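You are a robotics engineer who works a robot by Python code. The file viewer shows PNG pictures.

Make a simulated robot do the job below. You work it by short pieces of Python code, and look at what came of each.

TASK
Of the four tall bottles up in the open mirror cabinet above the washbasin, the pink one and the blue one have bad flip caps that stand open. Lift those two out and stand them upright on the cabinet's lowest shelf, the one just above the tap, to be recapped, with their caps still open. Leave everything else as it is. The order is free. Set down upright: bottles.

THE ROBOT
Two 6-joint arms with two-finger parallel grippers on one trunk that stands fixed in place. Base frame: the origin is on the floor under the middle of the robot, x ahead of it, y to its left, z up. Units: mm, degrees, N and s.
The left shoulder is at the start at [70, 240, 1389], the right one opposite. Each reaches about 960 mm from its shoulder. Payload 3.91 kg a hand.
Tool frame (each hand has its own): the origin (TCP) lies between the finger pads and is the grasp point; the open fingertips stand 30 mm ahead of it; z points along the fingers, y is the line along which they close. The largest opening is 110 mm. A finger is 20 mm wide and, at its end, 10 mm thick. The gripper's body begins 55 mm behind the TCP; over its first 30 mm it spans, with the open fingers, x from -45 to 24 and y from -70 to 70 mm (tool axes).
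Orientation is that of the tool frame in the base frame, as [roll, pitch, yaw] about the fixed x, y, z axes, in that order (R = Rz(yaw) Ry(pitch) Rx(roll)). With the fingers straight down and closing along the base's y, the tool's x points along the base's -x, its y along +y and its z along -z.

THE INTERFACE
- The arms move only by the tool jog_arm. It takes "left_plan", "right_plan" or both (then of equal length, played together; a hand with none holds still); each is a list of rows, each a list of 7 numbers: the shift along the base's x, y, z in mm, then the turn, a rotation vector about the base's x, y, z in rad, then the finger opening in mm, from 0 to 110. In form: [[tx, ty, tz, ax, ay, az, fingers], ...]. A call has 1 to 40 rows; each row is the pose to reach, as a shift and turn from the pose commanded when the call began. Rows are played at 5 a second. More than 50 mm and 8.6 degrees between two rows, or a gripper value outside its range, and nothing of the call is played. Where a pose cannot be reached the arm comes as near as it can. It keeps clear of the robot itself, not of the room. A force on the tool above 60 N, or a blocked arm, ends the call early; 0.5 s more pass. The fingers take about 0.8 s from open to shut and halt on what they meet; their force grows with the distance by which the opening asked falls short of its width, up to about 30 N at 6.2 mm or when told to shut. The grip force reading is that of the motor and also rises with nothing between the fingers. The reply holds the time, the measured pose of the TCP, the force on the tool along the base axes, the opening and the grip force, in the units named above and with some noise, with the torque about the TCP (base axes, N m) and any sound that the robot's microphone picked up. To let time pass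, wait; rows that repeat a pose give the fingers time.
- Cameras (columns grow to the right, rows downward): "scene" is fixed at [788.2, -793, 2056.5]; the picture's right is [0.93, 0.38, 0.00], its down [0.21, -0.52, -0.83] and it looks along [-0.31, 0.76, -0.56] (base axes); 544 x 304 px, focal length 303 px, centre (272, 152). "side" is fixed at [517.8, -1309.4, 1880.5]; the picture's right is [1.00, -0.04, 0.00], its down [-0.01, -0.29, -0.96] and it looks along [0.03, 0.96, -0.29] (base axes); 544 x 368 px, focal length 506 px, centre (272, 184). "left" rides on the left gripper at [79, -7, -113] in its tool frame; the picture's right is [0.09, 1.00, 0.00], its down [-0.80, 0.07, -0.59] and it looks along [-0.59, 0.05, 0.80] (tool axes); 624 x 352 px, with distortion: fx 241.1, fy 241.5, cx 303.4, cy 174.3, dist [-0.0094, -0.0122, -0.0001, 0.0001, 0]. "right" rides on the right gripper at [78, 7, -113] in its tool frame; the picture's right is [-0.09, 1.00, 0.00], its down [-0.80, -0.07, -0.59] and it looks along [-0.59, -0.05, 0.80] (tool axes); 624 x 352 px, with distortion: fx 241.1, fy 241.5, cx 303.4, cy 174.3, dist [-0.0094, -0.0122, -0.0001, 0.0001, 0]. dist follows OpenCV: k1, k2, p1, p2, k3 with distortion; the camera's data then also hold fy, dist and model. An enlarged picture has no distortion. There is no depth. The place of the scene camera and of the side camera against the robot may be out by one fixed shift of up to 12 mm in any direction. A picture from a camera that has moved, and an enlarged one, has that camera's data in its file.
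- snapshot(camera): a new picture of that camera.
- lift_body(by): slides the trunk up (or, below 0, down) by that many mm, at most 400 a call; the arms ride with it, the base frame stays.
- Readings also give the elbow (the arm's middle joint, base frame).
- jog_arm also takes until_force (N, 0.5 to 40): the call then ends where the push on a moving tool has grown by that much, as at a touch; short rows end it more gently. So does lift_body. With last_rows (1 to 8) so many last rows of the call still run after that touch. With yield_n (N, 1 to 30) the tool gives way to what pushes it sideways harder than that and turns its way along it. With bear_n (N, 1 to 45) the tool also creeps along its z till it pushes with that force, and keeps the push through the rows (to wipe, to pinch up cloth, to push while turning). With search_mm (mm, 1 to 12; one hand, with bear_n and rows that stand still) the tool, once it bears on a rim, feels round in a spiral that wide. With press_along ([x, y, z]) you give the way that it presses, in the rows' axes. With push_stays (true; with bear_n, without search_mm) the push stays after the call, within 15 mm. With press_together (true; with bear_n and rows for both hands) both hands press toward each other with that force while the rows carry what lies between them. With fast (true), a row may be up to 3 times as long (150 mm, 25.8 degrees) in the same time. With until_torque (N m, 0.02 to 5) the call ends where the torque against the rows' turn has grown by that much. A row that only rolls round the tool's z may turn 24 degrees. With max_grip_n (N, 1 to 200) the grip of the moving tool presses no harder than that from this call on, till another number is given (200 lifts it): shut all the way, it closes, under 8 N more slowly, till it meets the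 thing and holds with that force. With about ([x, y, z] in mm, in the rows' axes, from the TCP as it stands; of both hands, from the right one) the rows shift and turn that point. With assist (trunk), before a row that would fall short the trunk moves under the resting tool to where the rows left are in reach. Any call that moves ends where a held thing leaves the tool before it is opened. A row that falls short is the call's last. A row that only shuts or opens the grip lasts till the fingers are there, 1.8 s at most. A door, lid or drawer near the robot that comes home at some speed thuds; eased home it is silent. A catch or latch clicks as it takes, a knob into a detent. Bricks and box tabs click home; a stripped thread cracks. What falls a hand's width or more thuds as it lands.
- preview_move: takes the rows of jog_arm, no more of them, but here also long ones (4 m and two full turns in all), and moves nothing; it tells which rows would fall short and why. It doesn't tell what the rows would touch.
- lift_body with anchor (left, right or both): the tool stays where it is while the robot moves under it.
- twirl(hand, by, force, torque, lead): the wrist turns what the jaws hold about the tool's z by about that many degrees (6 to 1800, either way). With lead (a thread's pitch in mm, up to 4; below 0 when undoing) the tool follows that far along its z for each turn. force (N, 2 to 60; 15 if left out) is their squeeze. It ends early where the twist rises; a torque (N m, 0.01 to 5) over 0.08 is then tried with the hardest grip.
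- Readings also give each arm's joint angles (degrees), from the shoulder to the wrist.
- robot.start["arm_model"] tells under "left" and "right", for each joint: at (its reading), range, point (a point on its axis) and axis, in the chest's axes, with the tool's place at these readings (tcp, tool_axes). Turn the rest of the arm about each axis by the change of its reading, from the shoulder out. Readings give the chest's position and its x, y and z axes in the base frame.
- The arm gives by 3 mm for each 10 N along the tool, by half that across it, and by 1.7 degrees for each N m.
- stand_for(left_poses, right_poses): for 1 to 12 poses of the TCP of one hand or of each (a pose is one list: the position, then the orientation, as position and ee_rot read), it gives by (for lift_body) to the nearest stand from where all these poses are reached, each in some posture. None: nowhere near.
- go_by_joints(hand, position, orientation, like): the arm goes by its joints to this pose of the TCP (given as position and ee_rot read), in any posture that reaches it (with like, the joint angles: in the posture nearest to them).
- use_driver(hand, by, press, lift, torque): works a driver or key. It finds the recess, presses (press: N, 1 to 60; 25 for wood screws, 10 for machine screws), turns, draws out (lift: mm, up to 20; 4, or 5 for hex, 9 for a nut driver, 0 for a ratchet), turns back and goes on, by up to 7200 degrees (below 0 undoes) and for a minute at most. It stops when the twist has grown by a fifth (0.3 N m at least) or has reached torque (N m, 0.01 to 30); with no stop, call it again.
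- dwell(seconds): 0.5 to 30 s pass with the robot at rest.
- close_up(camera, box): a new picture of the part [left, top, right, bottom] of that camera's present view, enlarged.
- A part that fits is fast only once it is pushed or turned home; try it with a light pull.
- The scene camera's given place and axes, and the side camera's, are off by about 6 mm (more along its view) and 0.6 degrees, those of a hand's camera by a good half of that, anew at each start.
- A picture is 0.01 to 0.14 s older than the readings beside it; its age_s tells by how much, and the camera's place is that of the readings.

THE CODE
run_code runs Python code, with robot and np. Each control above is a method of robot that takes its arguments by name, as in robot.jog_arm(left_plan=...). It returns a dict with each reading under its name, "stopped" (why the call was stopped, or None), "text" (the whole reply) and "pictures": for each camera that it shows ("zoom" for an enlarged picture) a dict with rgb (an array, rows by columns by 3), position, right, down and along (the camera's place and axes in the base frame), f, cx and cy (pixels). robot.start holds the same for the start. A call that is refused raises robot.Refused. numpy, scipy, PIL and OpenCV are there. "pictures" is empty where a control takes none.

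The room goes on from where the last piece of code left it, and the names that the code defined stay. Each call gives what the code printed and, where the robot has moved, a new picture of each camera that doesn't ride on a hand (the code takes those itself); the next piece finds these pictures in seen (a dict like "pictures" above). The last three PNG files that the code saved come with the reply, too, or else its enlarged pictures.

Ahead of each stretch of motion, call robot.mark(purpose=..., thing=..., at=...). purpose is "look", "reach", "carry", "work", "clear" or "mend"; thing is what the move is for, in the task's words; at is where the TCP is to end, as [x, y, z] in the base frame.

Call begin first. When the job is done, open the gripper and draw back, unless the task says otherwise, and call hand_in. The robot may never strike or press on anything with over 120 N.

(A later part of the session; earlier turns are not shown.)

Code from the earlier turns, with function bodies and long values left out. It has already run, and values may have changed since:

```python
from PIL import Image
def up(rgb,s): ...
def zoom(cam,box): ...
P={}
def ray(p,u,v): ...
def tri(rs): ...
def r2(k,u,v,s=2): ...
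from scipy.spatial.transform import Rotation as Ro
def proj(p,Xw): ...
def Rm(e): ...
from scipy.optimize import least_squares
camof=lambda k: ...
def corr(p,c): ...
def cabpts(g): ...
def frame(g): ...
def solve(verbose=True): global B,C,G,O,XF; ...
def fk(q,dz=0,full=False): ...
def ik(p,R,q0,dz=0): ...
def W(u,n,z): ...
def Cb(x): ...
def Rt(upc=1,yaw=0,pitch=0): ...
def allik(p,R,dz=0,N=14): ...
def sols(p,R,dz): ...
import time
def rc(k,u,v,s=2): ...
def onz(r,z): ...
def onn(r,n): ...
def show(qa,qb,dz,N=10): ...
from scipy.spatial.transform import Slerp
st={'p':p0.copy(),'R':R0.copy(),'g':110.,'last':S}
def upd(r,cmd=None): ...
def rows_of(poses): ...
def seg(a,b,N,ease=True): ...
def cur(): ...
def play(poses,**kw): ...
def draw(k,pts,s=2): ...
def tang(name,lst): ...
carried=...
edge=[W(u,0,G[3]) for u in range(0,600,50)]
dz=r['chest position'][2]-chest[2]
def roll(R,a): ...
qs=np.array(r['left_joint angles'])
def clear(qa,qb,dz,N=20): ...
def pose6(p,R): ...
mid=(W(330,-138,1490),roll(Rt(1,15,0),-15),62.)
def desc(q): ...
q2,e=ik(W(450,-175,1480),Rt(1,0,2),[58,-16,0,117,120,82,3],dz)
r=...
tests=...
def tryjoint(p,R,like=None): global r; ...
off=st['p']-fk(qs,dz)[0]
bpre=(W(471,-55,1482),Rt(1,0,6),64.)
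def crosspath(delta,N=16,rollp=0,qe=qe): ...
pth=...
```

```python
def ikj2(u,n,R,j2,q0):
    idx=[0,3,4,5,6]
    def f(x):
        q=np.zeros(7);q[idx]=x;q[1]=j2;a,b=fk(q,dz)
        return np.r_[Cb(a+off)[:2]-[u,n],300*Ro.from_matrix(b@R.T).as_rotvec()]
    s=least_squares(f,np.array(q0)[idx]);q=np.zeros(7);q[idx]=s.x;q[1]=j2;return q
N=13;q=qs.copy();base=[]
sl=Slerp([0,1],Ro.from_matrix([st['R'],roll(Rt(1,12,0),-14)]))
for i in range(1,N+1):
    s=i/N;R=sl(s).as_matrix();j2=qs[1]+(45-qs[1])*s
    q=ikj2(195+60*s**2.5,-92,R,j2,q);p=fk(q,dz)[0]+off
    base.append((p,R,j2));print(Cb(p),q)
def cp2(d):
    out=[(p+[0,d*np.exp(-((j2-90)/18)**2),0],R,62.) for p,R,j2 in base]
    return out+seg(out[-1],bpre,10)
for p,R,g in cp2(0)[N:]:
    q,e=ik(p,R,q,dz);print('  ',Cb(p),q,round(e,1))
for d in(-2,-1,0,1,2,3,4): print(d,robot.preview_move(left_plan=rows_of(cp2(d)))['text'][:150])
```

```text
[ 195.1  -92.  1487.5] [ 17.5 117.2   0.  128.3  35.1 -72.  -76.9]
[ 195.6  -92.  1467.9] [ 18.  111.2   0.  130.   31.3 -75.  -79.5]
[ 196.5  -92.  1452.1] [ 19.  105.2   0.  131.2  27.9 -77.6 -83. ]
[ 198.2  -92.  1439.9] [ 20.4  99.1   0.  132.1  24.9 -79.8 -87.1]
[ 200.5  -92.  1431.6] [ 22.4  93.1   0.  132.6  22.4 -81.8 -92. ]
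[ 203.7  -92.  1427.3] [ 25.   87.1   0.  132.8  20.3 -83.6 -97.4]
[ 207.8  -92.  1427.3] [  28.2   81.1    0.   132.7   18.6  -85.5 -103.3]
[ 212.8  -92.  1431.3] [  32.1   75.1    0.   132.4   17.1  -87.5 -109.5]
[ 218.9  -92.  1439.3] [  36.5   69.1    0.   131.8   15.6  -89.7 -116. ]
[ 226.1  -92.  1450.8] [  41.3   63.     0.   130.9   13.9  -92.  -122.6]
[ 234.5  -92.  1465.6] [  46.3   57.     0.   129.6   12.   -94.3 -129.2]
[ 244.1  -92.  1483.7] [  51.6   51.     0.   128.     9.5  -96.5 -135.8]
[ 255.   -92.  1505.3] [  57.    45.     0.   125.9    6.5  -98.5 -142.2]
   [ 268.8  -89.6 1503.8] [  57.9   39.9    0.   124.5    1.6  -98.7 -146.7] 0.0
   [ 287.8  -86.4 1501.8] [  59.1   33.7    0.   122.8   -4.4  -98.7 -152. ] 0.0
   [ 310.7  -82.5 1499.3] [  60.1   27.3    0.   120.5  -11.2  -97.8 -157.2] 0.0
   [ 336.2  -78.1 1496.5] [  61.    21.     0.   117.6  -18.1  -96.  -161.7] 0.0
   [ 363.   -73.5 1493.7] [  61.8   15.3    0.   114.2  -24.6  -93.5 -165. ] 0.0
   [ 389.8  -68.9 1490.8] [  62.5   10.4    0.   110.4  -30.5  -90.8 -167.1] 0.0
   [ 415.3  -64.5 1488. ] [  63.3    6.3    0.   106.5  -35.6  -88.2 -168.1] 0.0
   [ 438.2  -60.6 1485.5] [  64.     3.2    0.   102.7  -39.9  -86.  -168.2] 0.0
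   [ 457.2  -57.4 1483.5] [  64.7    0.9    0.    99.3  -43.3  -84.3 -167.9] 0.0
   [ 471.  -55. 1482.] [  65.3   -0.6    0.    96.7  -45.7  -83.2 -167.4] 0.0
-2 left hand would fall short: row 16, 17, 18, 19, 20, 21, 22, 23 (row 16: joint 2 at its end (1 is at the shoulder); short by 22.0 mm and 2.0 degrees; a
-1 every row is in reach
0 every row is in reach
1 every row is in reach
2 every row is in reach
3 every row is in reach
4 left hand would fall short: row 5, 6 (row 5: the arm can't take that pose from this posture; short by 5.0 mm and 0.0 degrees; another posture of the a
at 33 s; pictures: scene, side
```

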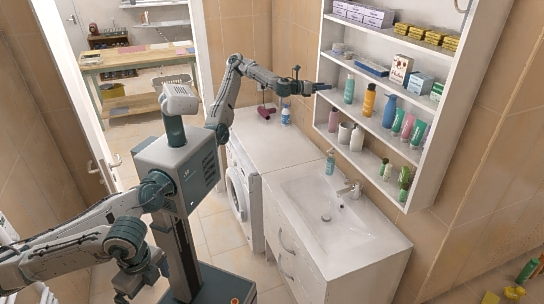

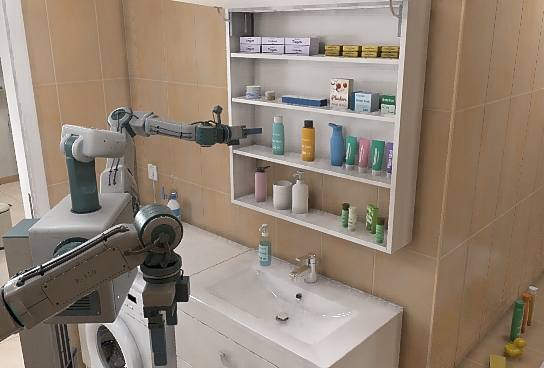

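```python
first=cp2(1)[:7]
wp=[(214,-91.6,1428),(224,-92,1431),(238,-91,1436),(256,-90,1442),(278,-88,1449),(303,-85,1456),(331,-81,1463),(360,-77,1469),(389,-72,1474),(416,-67,1478),(440,-62,1480),(459,-58,1481.5),(471,-55,1482)]
sl=Slerp([0,1],Ro.from_matrix([first[-1][1],bpre[1]]))
rest=[(W(*w),sl(((w[0]-208)/(471-208))**1.5).as_matrix(),62. if i<4 else 66.) for i,w in enumerate(wp)]
path=first+rest
q=np.array([28,81,0,132,18,-85,-103.])
for p,R,g in rest:
    q,e=ik(p,R,q,dz);print('  ',Cb(p),q,round(e,1))
pv=robot.preview_move(left_plan=rows_of(path));print(pv['text'])
if 'every row' in pv['text']:
    r=play(path[:11])
    if r['left_joint angles'][1]<80 and not r['stopped'] and 'every row' in robot.preview_move(left_plan=rows_of(path[11:]))['text']:
        r=play(path[11:])
        P['l8']=robot.snapshot(camera='left')['pictures']['left']
        Image.fromarray(up(P['l8']['rgb'],2)).save('a.png')
```

```text
[ 214.   -91.6 1428. ] [  32.9   72.1    0.   132.1   15.4  -88.7 -112.2] 0.0
   [ 224.  -92. 1431.] [  37.5   63.8    0.   131.6   12.   -92.1 -120.4] 0.0
   [ 238.  -91. 1436.] [  42.1   55.2    0.   130.5    7.5  -95.  -129.1] 0.0
   [ 256.  -90. 1442.] [  46.3   46.4    0.   129.     1.8  -97.2 -137.6] 0.0
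   [ 278.  -88. 1449.] [  50.1   37.7    0.   126.8   -4.8  -98.1 -145.9] 0.0
   [ 303.  -85. 1456.] [  53.3   29.6    0.   124.   -11.8  -97.7 -153.1] 0.0
   [ 331.  -81. 1463.] [  56.1   22.     0.   120.4  -18.9  -96.  -159. ] 0.0
   [ 360.  -77. 1469.] [  58.3   15.5    0.   116.3  -25.5  -93.5 -163.4] 0.0
   [ 389.  -72. 1474.] [  60.3   10.1    0.   111.8  -31.4  -90.7 -166.1] 0.0
   [ 416.  -67. 1478.] [  62.     5.9    0.   107.2  -36.5  -88.1 -167.5] 0.0
   [ 440.  -62. 1480.] [  63.4    2.7    0.   102.9  -40.6  -85.8 -167.8] 0.0
   [ 459.   -58.  1481.5] [  64.6    0.6    0.    99.2  -43.8  -84.2 -167.7] 0.0
   [ 471.  -55. 1482.] [  65.3   -0.6    0.    96.7  -45.7  -83.2 -167.4] 0.0
every row is in reach
stopped: None | tcp [ 256.   -89.9 1440.6] rot [100.5, -77.6, 116.2] F [0.8, -0.8, 0.1] T [-0.04, 0.02, -0.02] grip 61.7 0.0 q [46.2, 46.8, 0.0, 129.4, 2.0, -97.5, -137.2] chest [3.0, -0.3, 1317.6]
stopped: None | tcp [ 470.3  -54.6 1481.7] rot [-178.2, -84.2, 43.3] F [-0.1, 0.5, 0.4] T [0.0, 0.01, 0.0] grip 65.8 0.1 q [65.2, -0.2, 0.0, 97.7, -45.3, -83.6, -168.0] chest [4.2, -1.2, 1318.0]
at 40 s; pictures: scene, side, a.png
```

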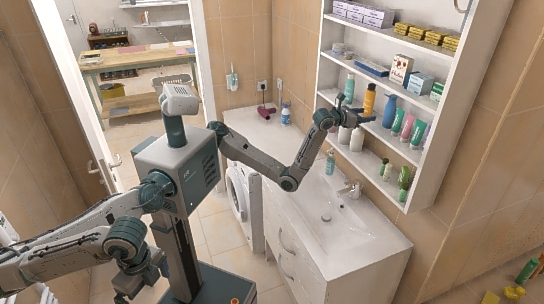

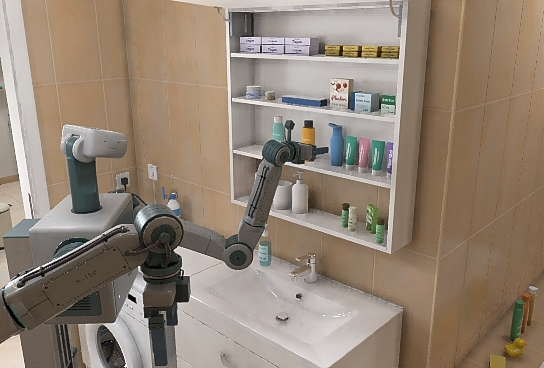

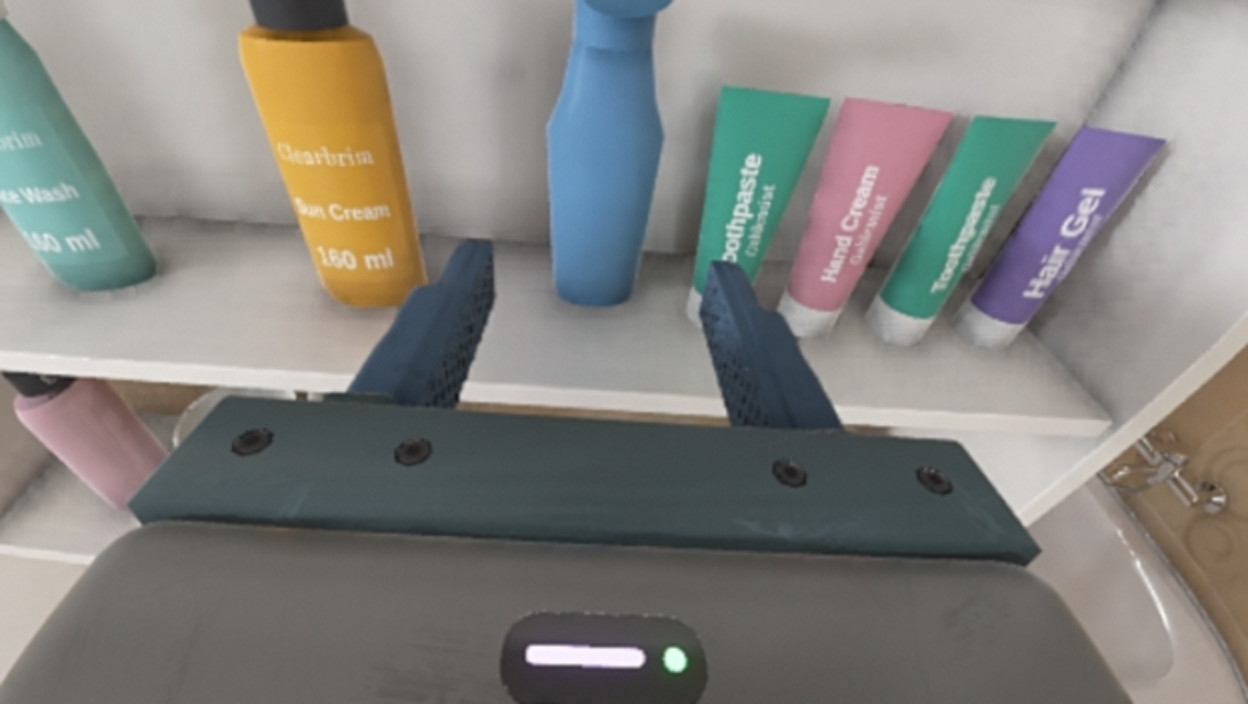

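```python
P['lD']=zoom('left',[200,0,440,180])
p8=np.array(r['left_position']);R8=Rm(r['left_ee_rot'])
pts=[np.r_[XF['blue'][:2],z] for z in(1396,1466,1491,1544)]+[XF['tp_l'],XF['tp_r']]+[p8+R8@[x,y*(32.9+1.5+t_),30] for x in(10,-10) for y in (1,-1) for t_ in (0,10)]
Image.fromarray(draw('lD',pts)).save('a.png')
im=up(P['lD']['rgb'],2).astype(int)
def edges(row,mask,lo,hi):
    xs=np.where(mask[row,lo:hi])[0]
    return (xs.min()+lo,xs.max()+lo+1) if len(xs) else None
mb=(im[...,2]-im[...,0]>28)&(im[...,2]>im[...,1]+8)
mg=(im[...,1]-im[...,0]>28)&(im[...,1]>im[...,2]+3)
for row in range(110,570,30):
    e=edges(row,mb,440,700);g=edges(row,mg,700,1100)
    a=Cb(onn(rc('lD',e[0],row),81.5));b=Cb(onn(rc('lD',e[1],row),81.5))
    s='row %d blue L %.1f (z %.0f) R %.1f (z %.0f) c %.1f w %.1f'%(row,a[0],a[2],b[0],b[2],(a[0]+b[0])/2,b[0]-a[0])
    if g: c=Cb(onn(rc('lD',g[0],row),69));s+='  tube L %.1f (z %.0f)'%(c[0],c[2])
    print(s)
P['sL']=zoom('side',[290,112,381,173]);Image.fromarray(draw('sL',pts)).save('b.png')
```

```text
row 110 blue L 452.6 (z 1521) R 487.5 (z 1524) c 470.1 w 34.9
row 140 blue L 451.2 (z 1515) R 488.8 (z 1518) c 470.0 w 37.6
row 170 blue L 449.8 (z 1509) R 490.2 (z 1512) c 470.0 w 40.4
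row 200 blue L 447.8 (z 1502) R 491.8 (z 1506) c 469.8 w 44.0  tube L 517.3 (z 1512)
row 230 blue L 445.0 (z 1496) R 494.3 (z 1500) c 469.6 w 49.3  tube L 517.6 (z 1505)
row 260 blue L 442.8 (z 1488) R 497.0 (z 1493) c 469.9 w 54.2  tube L 518.2 (z 1499)
row 290 blue L 443.1 (z 1481) R 497.7 (z 1486) c 470.4 w 54.6  tube L 518.9 (z 1492)
row 320 blue L 443.3 (z 1474) R 497.6 (z 1478) c 470.5 w 54.3  tube L 519.5 (z 1485)
row 350 blue L 443.6 (z 1466) R 497.3 (z 1470) c 470.4 w 53.7  tube L 520.0 (z 1478)
row 380 blue L 444.1 (z 1458) R 496.9 (z 1462) c 470.5 w 52.8  tube L 520.7 (z 1470)
row 410 blue L 444.7 (z 1449) R 496.5 (z 1453) c 470.6 w 51.8  tube L 521.5 (z 1462)
row 440 blue L 445.0 (z 1440) R 496.1 (z 1444) c 470.5 w 51.1  tube L 522.3 (z 1453)
row 470 blue L 445.3 (z 1430) R 495.1 (z 1435) c 470.2 w 49.8  tube L 523.1 (z 1444)
row 500 blue L 445.9 (z 1421) R 494.1 (z 1425) c 470.0 w 48.2  tube L 523.7 (z 1435)
row 530 blue L 446.6 (z 1410) R 492.1 (z 1414) c 469.4 w 45.5  tube L 524.6 (z 1425)
row 560 blue L 447.6 (z 1399) R 490.0 (z 1403) c 468.8 w 42.4  tube L 526.4 (z 1415)
at 40 s; pictures: a.png, b.png
```

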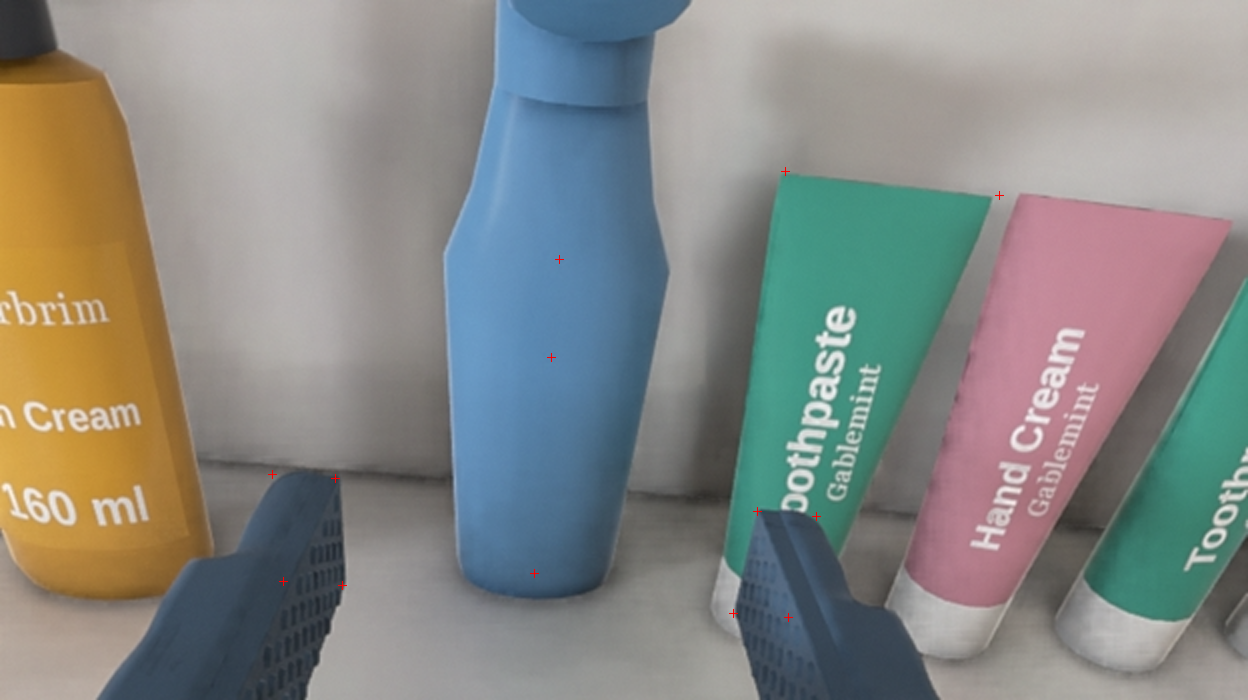

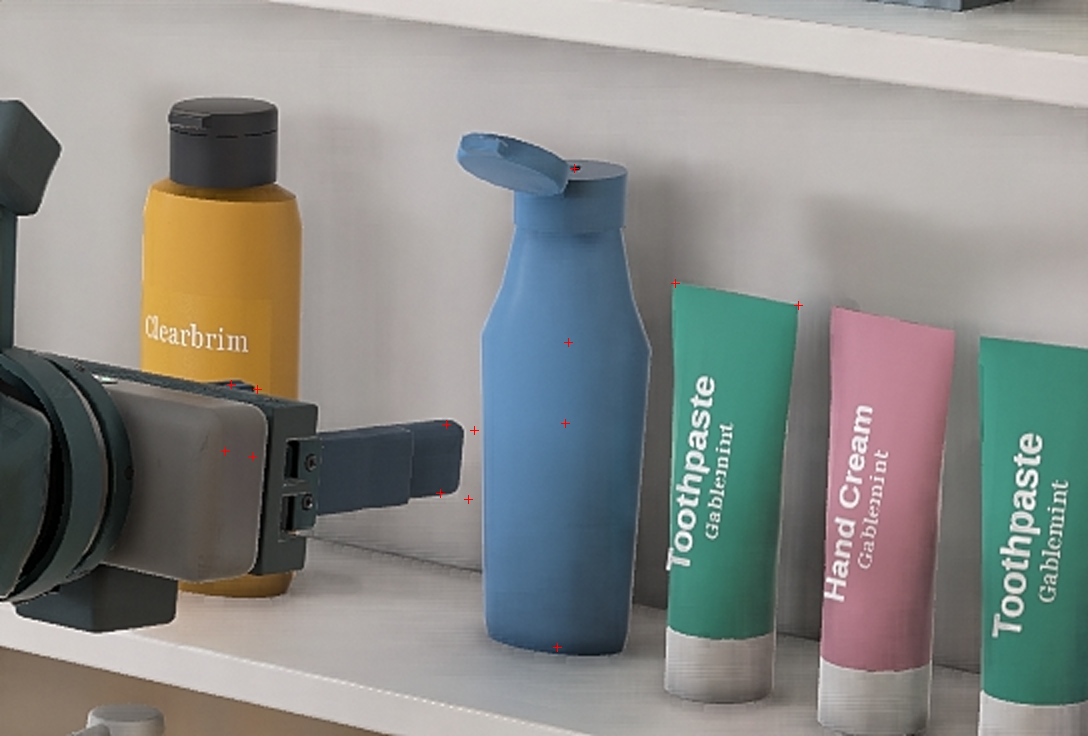

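```python
def intool(k,u,v,x=10,p=None,R=None):
    o,d=rc(k,u,v);o=R.T@(o-p);d=R.T@d;return o+d*(x-o[0])/d[0]
for uv in[(757,511),(815,525),(852,598),(893,611),(937,698),(340,476),(275,482),(238,552),(190,561),(100,698)]: print(uv,intool('lD',*uv,10.5,p8,R8))
gb=(W(470.6,65,1470),Rt(1,-1.5,6),62.)
robot.mark(purpose='reach',thing='blue bottle',at=[float(v) for v in gb[0]])
near=(W(471.6,28,1473),gb[1],62.)
path=seg(cur(),near,6)
pv=robot.preview_move(left_plan=rows_of(path+[gb]));print(pv['text'])
if 'every row' in pv['text']:
    r=play(path)
    P['lE']=zoom('left',[180,40,440,220])
    p9=np.array(r['left_position']);R9=Rm(r['left_ee_rot'])
    Image.fromarray(draw('lE',[]) ).save('a.png')
```

```text
(757, 511) [10.5 34.2 29.1]
(815, 525) [10.5 43.1 25.6]
(852, 598) [10.5 43.4  3.5]
(893, 611) [10.5 48.5  0.7]
(937, 698) [ 10.5  48.1 -19. ]
(340, 476) [ 10.5 -33.5  30. ]
(275, 482) [ 10.5 -42.9  26. ]
(238, 552) [ 10.5 -42.5   3.7]
(190, 561) [ 10.5 -47.9   0.4]
(100, 698) [ 10.5 -48.2 -29.4]
every row is in reach
stopped: None | tcp [ 470.4   28.7 1474.3] rot [-179.1, -84.0, 45.7] F [-0.7, 0.2, 0.2] T [0.01, 0.02, 0.0] grip 62.6 0.1 q [68.0, 6.6, 0.0, 84.6, -41.0, -76.7, -160.4] chest [4.3, -1.2, 1318.0]
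at 41 s; pictures: scene, side, a.png
```

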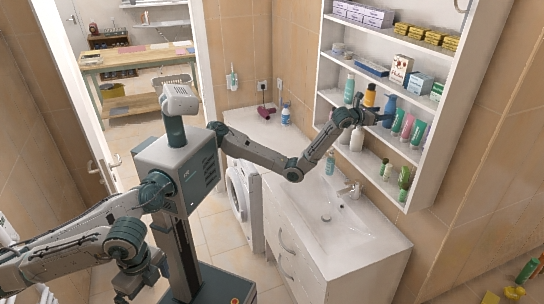

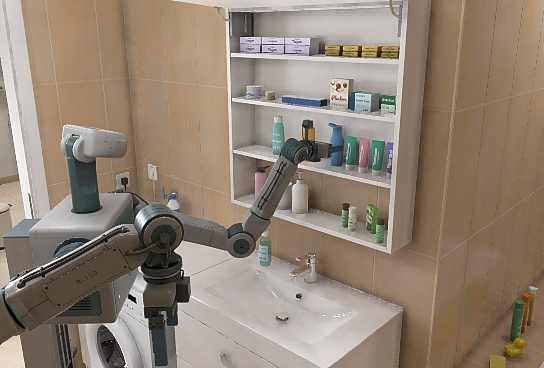

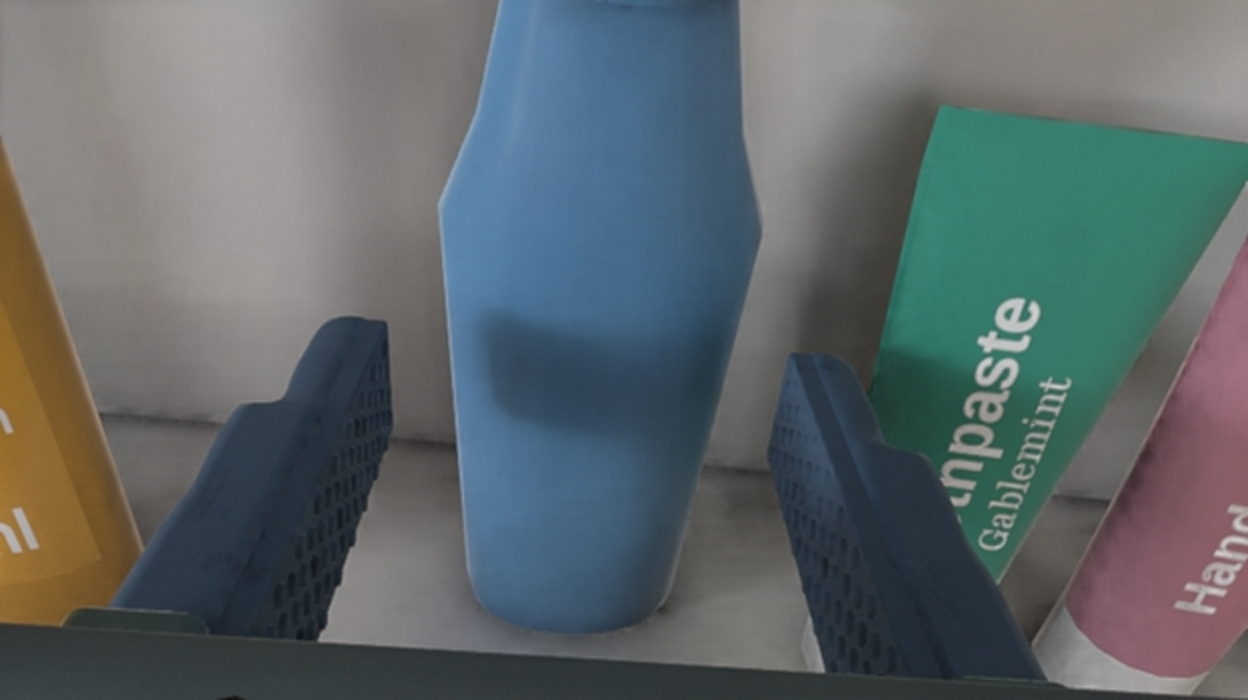

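```python
for n_,a,b in[('shL',(444,258),(439,208)),('shR',(669,271),(763,232)),('tube',(781,175),(939,106))]:
    x,e=tri([rc('lD',*a),rc('lE',*b)]);print(n_,Cb(x),e,'tool',R9.T@(x-p9))
for uv,n_ in[((450,340),81.5),((727,360),81.5),((888,310),69),((939,106),69)]:
    x=onn(rc('lE',*uv),n_);print(uv,Cb(x),'tool',R9.T@(x-p9))
for uv in[(387,321),(791,353),(850,365),(926,455)]: print(uv,intool('lE',*uv,10.5,p9,R9))
```

```text
shL [ 442.1   85.8 1487.6] [0.4, 0.4] tool [ 19.3 -26.7  56.2]
shR [ 498.8   84.8 1489.5] [0.2, 0.2] tool [20.9 30.  53.4]
tube [ 519.6   76.7 1515.4] [0.5, 0.5] tool [45.8 50.5 42. ]
(450, 340) [ 443.7   81.5 1463.7] tool [ -5.  -25.1  54.4]
(727, 360) [ 496.8   81.5 1464.9] tool [-3.9 27.9 52.8]
(888, 310) [ 519.6   69.  1485.3] tool [15.1 50.3 37.6]
(939, 106) [ 517.2   69.  1518.1] tool [47.7 47.9 34.2]
(387, 321) [ 10.5 -31.5  28. ]
(791, 353) [10.5 33.1 27.9]
(850, 365) [10.5 42.2 25.2]
(926, 455) [10.5 47.2 -0.7]
at 41 s; pictures: none, as the robot has not moved
```

```python
gb=(W(470.5,66,1470),gb[1],62.)
r=play(seg(cur(),gb,4))
P['lF']=zoom('left',[180,40,440,220]);Image.fromarray(draw('lF',[XF['tp_l']])).save('a.png')
if not r['stopped'] and abs(Cb(r['left_position'])[0]-469.7)<1.6:
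    r=play([(st['p'],st['R'],0.)],max_grip_n=7.5)
    grasp_blue=(np.array(r['left_position']),Rm(r['left_ee_rot']))
    P['lG']=zoom('left',[180,40,440,220]);Image.fromarray(draw('lG',[XF['tp_l']])).save('b.png')
P['sL']=zoom('side',[290,112,381,173]);Image.fromarray(draw('sL',pts[:6])).save('c.png')
```

```text
stopped: None | tcp [ 469.7   65.9 1470.5] rot [-179.1, -83.9, 45.7] F [-0.2, 0.2, 0.1] T [0.02, 0.0, -0.01] grip 62.6 0.0 q [70.0, 9.2, 0.0, 77.8, -39.2, -72.6, -157.7] chest [4.4, -1.1, 1318.0]
stopped: None | tcp [ 469.7   65.6 1470.5] rot [-176.8, -84.0, 43.4] F [0.4, 0.0, -0.2] T [-0.01, 0.03, -0.02] grip 54.6 8.0 q [69.9, 9.2, 0.0, 77.9, -39.3, -72.6, -157.9] chest [4.6, -1.2, 1318.0]
at 44 s; pictures: scene, side, a.png, b.png, c.png
```

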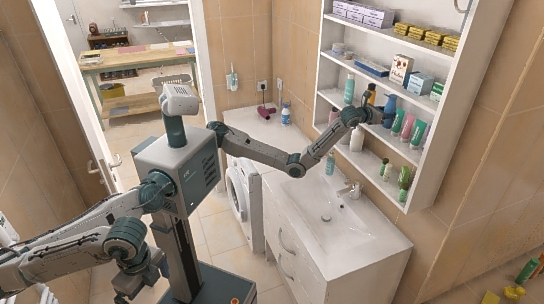

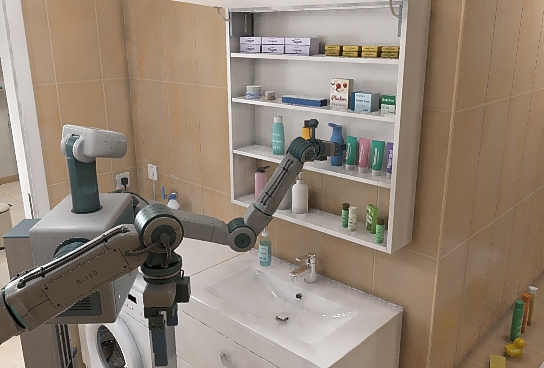

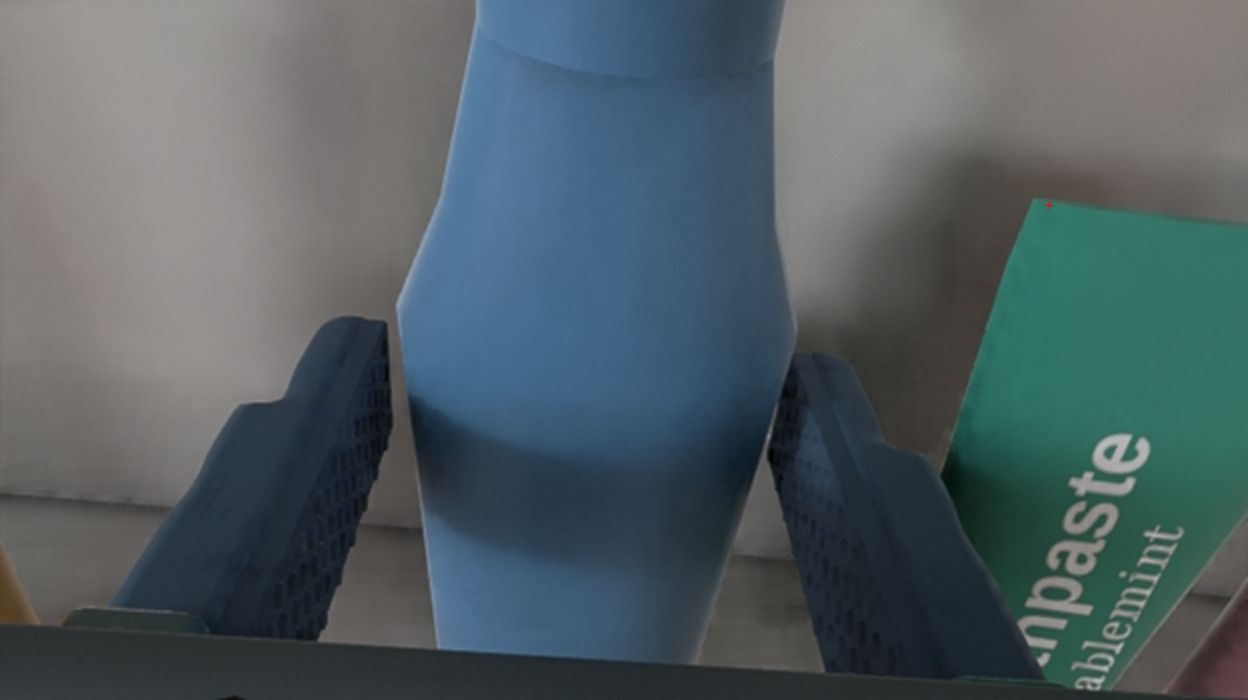

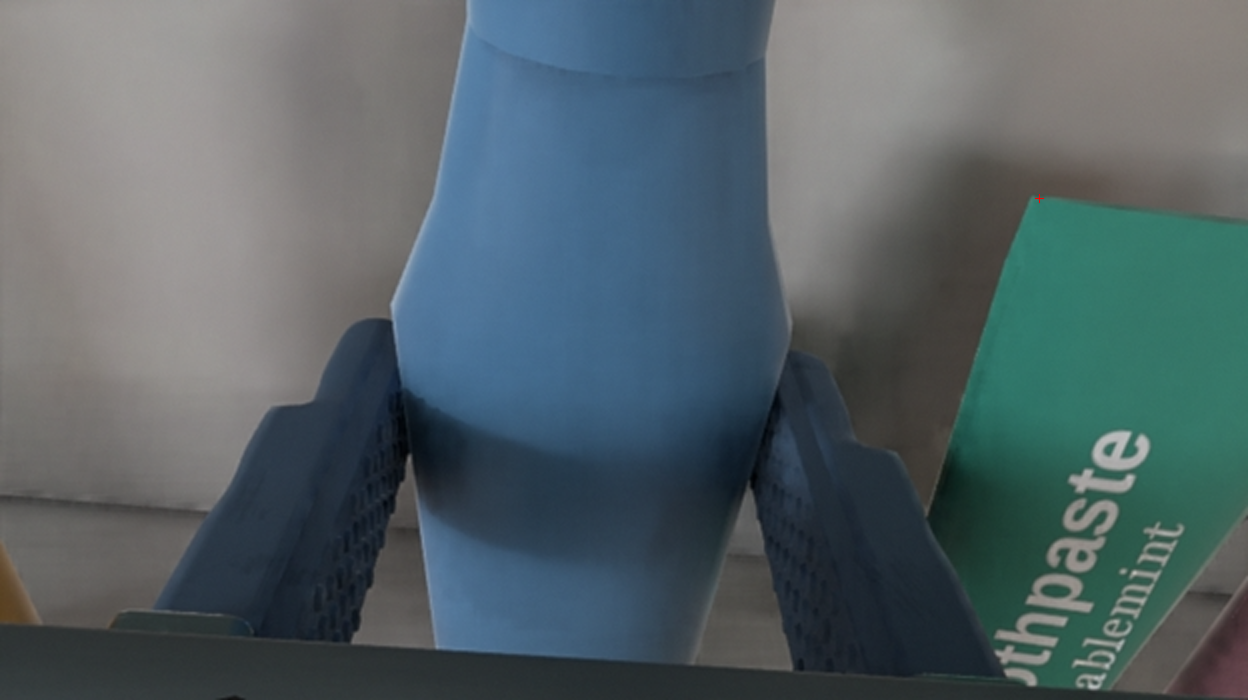

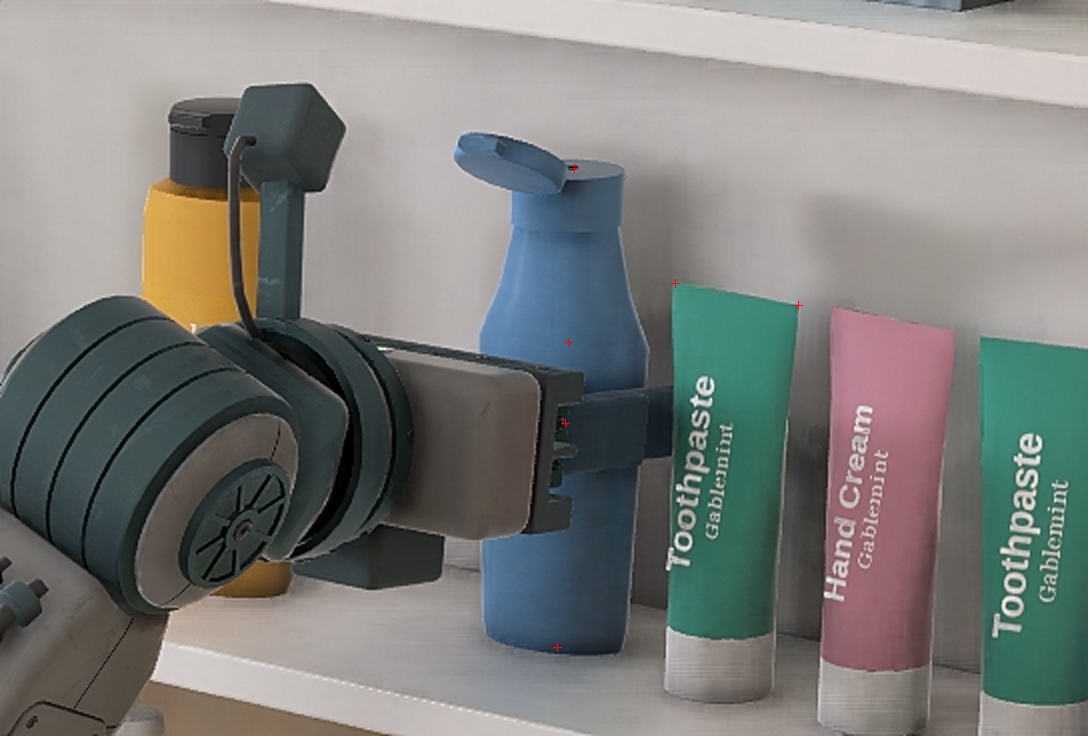

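```python
Rb=st['R']
robot.mark(purpose='carry',thing='blue bottle',at=[float(v) for v in W(429,52,1253.5)])
wp=[(470.3,66,1474),(470,64,1480),(469.5,57,1483),(469,43,1484),(468,23,1484),(466,0,1484),(463,-24,1484),(459,-45,1483),(456,-59,1476),(452,-65,1458),(448,-67,1430),(443,-67,1396),(439,-67,1360),(435,-67,1326),(432,-66,1298),(431,-64,1279),(430,-60,1269)]
path=[(W(*w),Rb,0.) for w in wp]
q=np.array(r['left_joint angles'])
for p,R,g in path+[(W(429,52,1250),Rb,0)]:
    q,e=ik(p,R,q,dz);print(Cb(p),q,round(e,1),'elbow',Cb(fk(q,dz,True)[2][3]))
pv=robot.preview_move(left_plan=rows_of(path+[(W(429,52,1250),Rb,0)]));print(pv['text'])
if 'every row' in pv['text']:
    r=play(path)
    P['l9']=robot.snapshot(camera='left')['pictures']['left']
    Image.fromarray(draw('l9',edge)).save('a.png')
    bk=[XF['blue'],np.r_[XF['blue'][:2],G[7]]]
    P['lH']=zoom('left',[180,40,440,220]);Image.fromarray(draw('lH',[])).save('b.png')
    P['sM']=zoom('side',[230,165,400,300]);Image.fromarray(draw('sM',[carried(x,grasp_blue,r) for x in bk])).save('c.png')
```

```text
[ 470.3   66.  1474. ] [  70.5    8.8    0.    76.7  -39.8  -72.1 -157.3] 0.0 elbow [ 337.3 -283.2 1202. ]
[ 470.   64. 1480.] [  71.     8.7    0.    76.7  -39.8  -72.5 -157.7] 0.0 elbow [ 338.9 -283.  1205.9]
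[ 469.5   57.  1483. ] [  70.9    8.3    0.    77.9  -40.   -73.4 -158.4] 0.0 elbow [ 341.1 -284.9 1205. ]
[ 469.   43. 1484.] [  70.2    7.4    0.    80.5  -40.5  -75.  -159.4] 0.0 elbow [ 344.8 -289.7 1199.6]
[ 468.   23. 1484.] [  69.     6.1    0.    84.2  -41.4  -77.2 -160.9] 0.0 elbow [ 350.3 -297.2 1191.4]
[ 466.    0. 1484.] [  67.8    4.5    0.    88.3  -42.6  -79.5 -162.7] 0.0 elbow [ 357.  -306.4 1182.7]
[ 463.  -24. 1484.] [  66.6    2.8    0.    92.5  -44.   -81.7 -164.8] 0.0 elbow [ 364.4 -316.9 1174.6]
[ 459.  -45. 1483.] [  65.6    1.2    0.    96.2  -45.4  -83.5 -166.7] 0.0 elbow [ 370.8 -326.6 1167.2]
[ 456.  -59. 1476.] [  64.1    0.     0.    99.1  -46.4  -84.4 -167.8] 0.0 elbow [ 373.7 -335.2 1157.2]
[ 452.  -65. 1458.] [  61.3   -0.2    0.   101.6  -46.6  -84.2 -167.7] 0.0 elbow [ 369.1 -342.1 1139.6]
[ 448.  -67. 1430.] [  57.5    0.1    0.   104.   -46.5  -83.2 -166.6] 0.0 elbow [ 358.8 -350.1 1114.9]
[ 443.  -67. 1396.] [  52.8    0.7    0.   106.2  -46.2  -81.7 -164.7] 0.0 elbow [ 343.2 -359.4 1086.9]
[ 439.  -67. 1360.] [  48.     1.2    0.   107.9  -46.1  -79.7 -162.2] 0.0 elbow [ 326.  -371.3 1059.4]
[ 435.  -67. 1326.] [  43.6    1.7    0.   109.   -46.1  -77.6 -159.6] 0.0 elbow [ 308.2 -383.5 1035.6]
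[ 432.  -66. 1298.] [  40.1    2.3    0.   109.4  -46.3  -75.6 -157.1] 0.0 elbow [ 292.8 -393.5 1018. ]
[ 431.  -64. 1279.] [  37.9    2.7    0.   109.2  -46.4  -74.1 -155.1] 0.0 elbow [ 282.6 -399.9 1007.7]
[ 430.  -60. 1269.] [  36.9    3.3    0.   108.7  -46.2  -73.3 -153.8] 0.0 elbow [ 275.6 -400.6 1003.4]
[ 429.   52. 1250.] [  42.5   13.3    0.    90.6  -39.7  -64.8 -144.1] 0.0 elbow [ 241.5 -334.7 1038. ]
every row is in reach
stopped: None | tcp [ 428.3  -59.3 1267.8] rot [-177.4, -84.0, 43.8] F [-0.6, 0.0, -2.0] T [-0.01, 0.02, 0.01] grip 54.6 7.7 q [36.7, 3.7, 0.0, 109.4, -45.8, -73.7, -154.2] chest [4.2, -0.9, 1318.0]
at 48 s; pictures: scene, side, a.png, b.png, c.png
```

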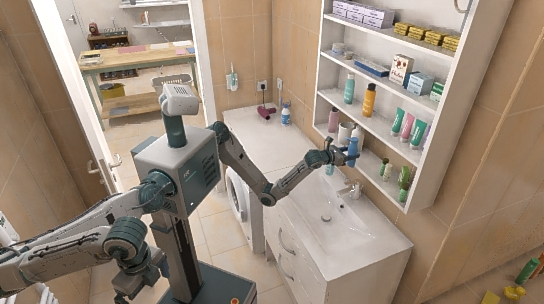

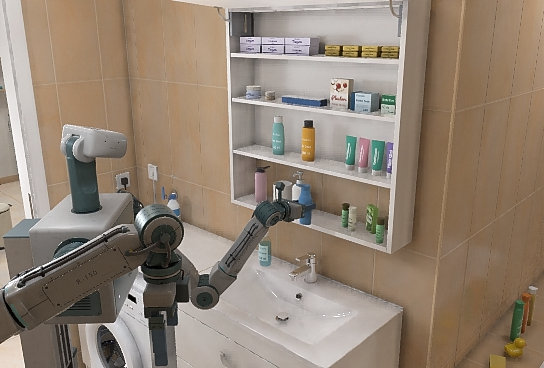

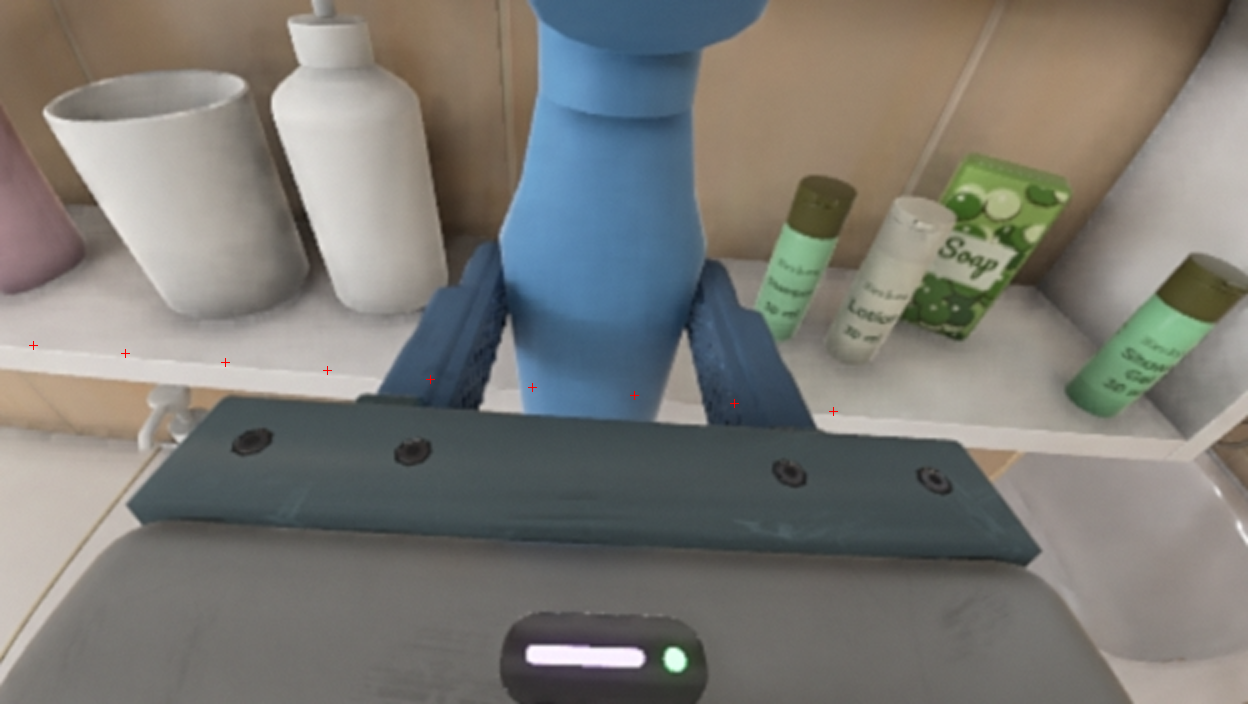

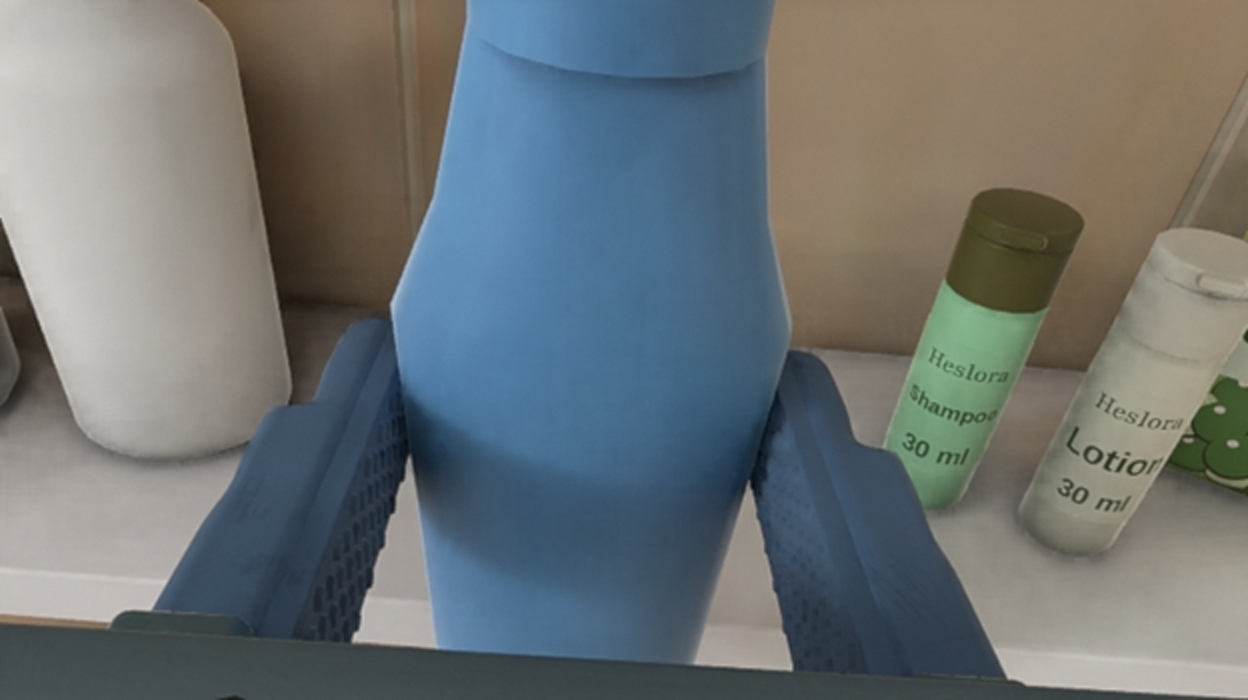

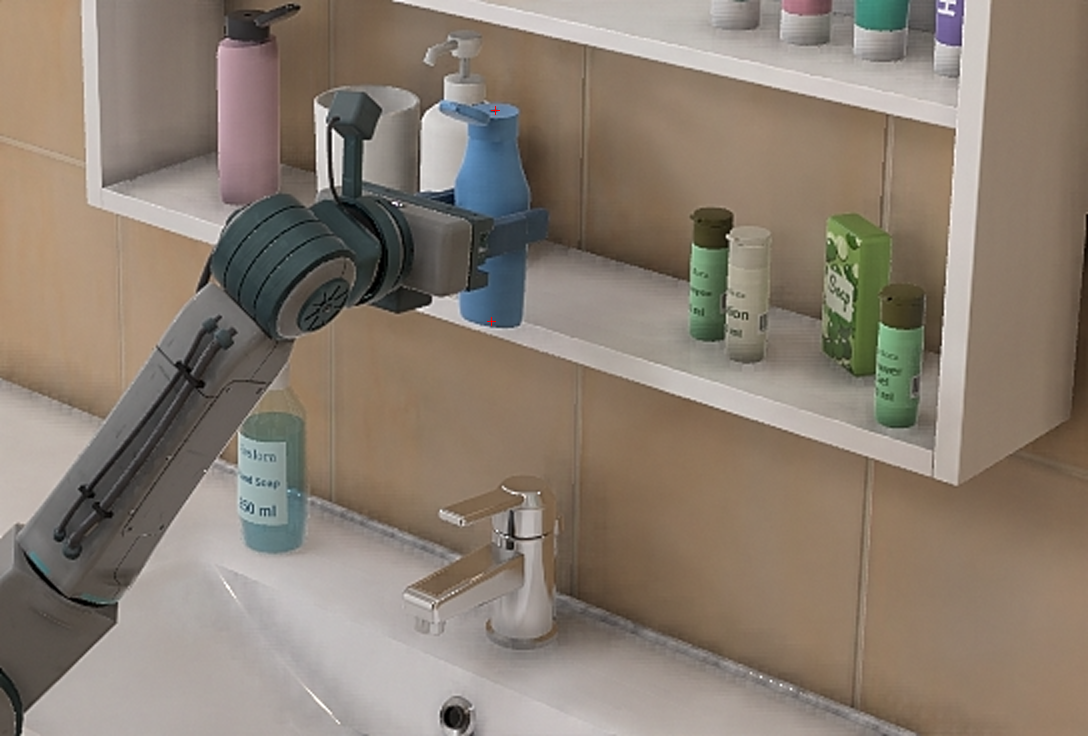

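```python
wp=[(430,-53,1270),(430,-38,1270),(430,-18,1270),(430,4,1270),(430,24,1269),(430,40,1267),(430,50,1264),(430,54,1260),(430,55,1257.5)]
path=[(W(*w),Rb,0.) for w in wp]
r=play(path)
if not r['stopped']:
    r=play([(W(430,55,1257.5-0.8*i),Rb,0.) for i in range(1,13)],until_force=2.5)
P['sN']=zoom('side',[270,165,370,233]);Image.fromarray(draw('sN',[carried(x,grasp_blue,r) for x in bk])).save('a.png')
P['lI']=zoom('left',[180,40,440,220]);Image.fromarray(draw('lI',[])).save('b.png')
```

```text
stopped: None | tcp [ 430.3   56.2 1257.7] rot [-177.1, -83.8, 43.6] F [-0.3, -0.2, -2.5] T [-0.06, 0.02, -0.01] grip 54.6 7.7 q [43.4, 13.8, 0.0, 90.8, -38.9, -65.5, -145.1] chest [3.7, -0.8, 1318.5]
stopped: stopped in row 9 (left hand): the force on the tool changed by as much as was asked; the commanded pose now lies on the row's line, as far along as the tool got | tcp [ 429.    55.9 1252.3] rot [-176.7, -83.9, 43.3] F [0.6, 0.0, 0.6] T [-0.01, -0.02, 0.01] grip 54.6 8.0 q [42.8, 13.8, 0.0, 90.9, -39.0, -65.1, -144.7] chest [3.3, -1.3, 1318.5]
at 52 s; pictures: scene, side, a.png, b.png
```

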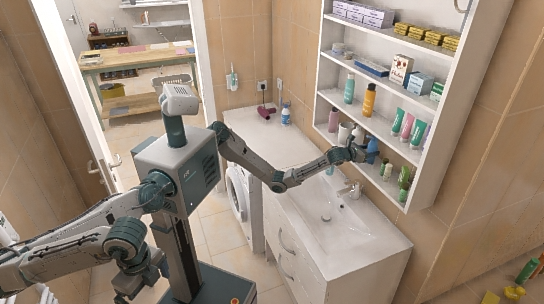

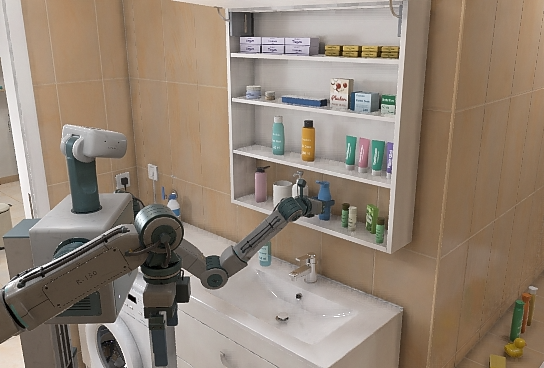

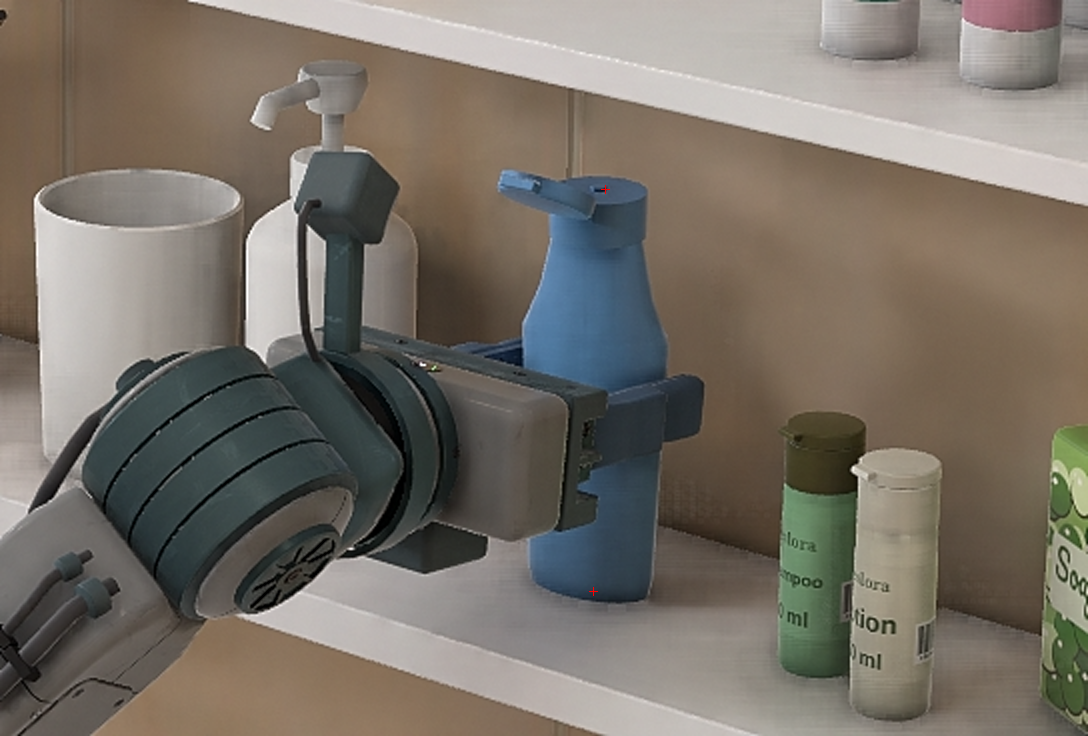

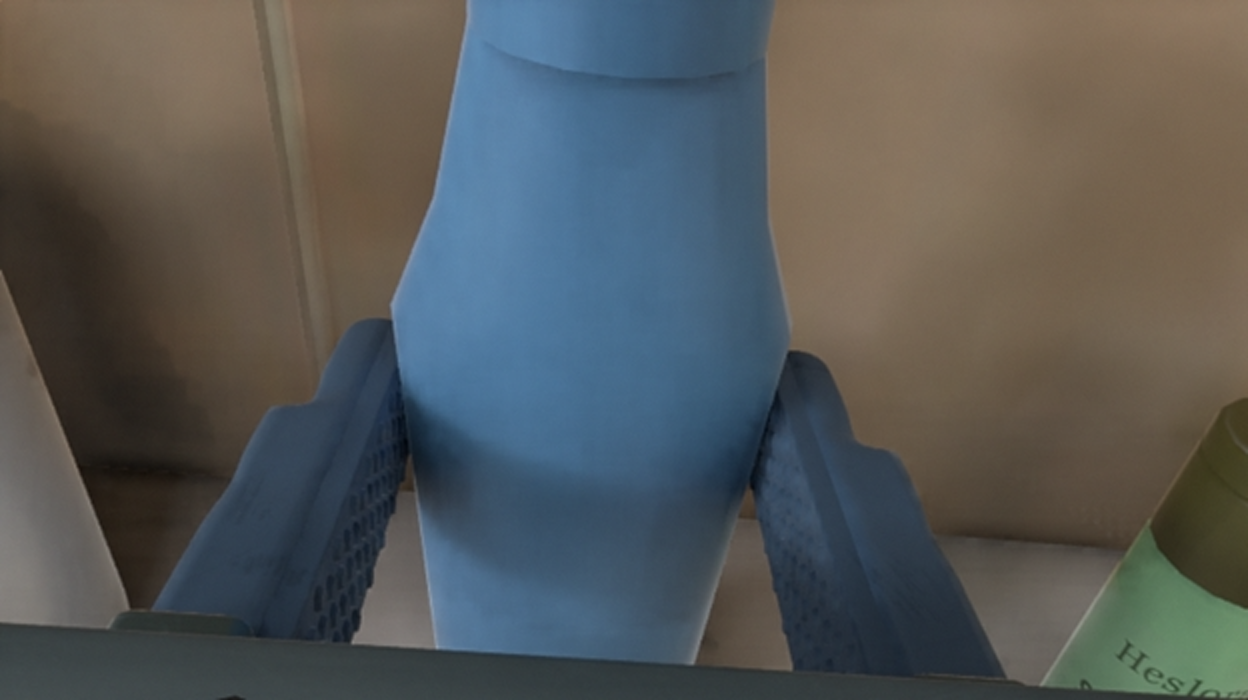

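```python
robot.mark(purpose='clear',thing='blue bottle',at=[float(v) for v in W(433,-125,1295)])
Rn=st['R']
wp=[(429.2,48,1253),(429.6,32,1254),(430.2,10,1256),(431,-16,1260),(431.6,-44,1267),(432,-72,1276),(432.5,-97,1285),(433,-116,1292),(433,-125,1295)]
path=[(W(*w),Rn,80.) for w in wp]
pv=robot.preview_move(left_plan=rows_of(path));print(pv['text'])
q,e=ik(path[-1][0],Rn,r['left_joint angles'],dz);print(q,Cb(fk(q,dz,True)[2][3]))
r=play([(st['p'],Rn,80.)])
if r['left_grip_width']>75 and 'every row' in pv['text']:
    r=play(path)
P['l10']=robot.snapshot(camera='left')['pictures']['left']
Image.fromarray(up(P['l10']['rgb'],2)).save('a.png')
others=[XF[k] for k in('teal','orange','tp_l','tp_r','cup','disp','shampoo','lotion','soap_pump')]
P['sO']=zoom('side',[220,105,410,255]);Image.fromarray(draw('sO',others)).save('b.png')
P['cO']=zoom('scene',[305,65,445,210]);Image.fromarray(draw('cO',others)).save('c.png')
```

```text
every row is in reach
[  36.5   -6.6    0.   116.8  -53.1  -75.5 -162.8] [ 323.  -452.7 1003.2]
stopped: None | tcp [ 430.    54.9 1253.2] rot [179.7, -83.8, 46.8] F [0.4, -0.2, -0.5] T [0.03, -0.01, -0.02] grip 80.3 0.0 q [42.9, 13.7, 0.0, 90.9, -38.9, -65.3, -144.5] chest [3.4, -1.2, 1318.5]
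stopped: None | tcp [ 435.1 -126.  1295.1] rot [179.4, -83.7, 47.1] F [0.2, -0.6, -0.6] T [-0.02, 0.01, -0.01] grip 80.3 0.0 q [36.6, -6.7, 0.0, 117.4, -52.9, -75.9, -162.9] chest [2.1, -1.3, 1318.0]
at 56 s; pictures: scene, side, a.png, b.png, c.png
```

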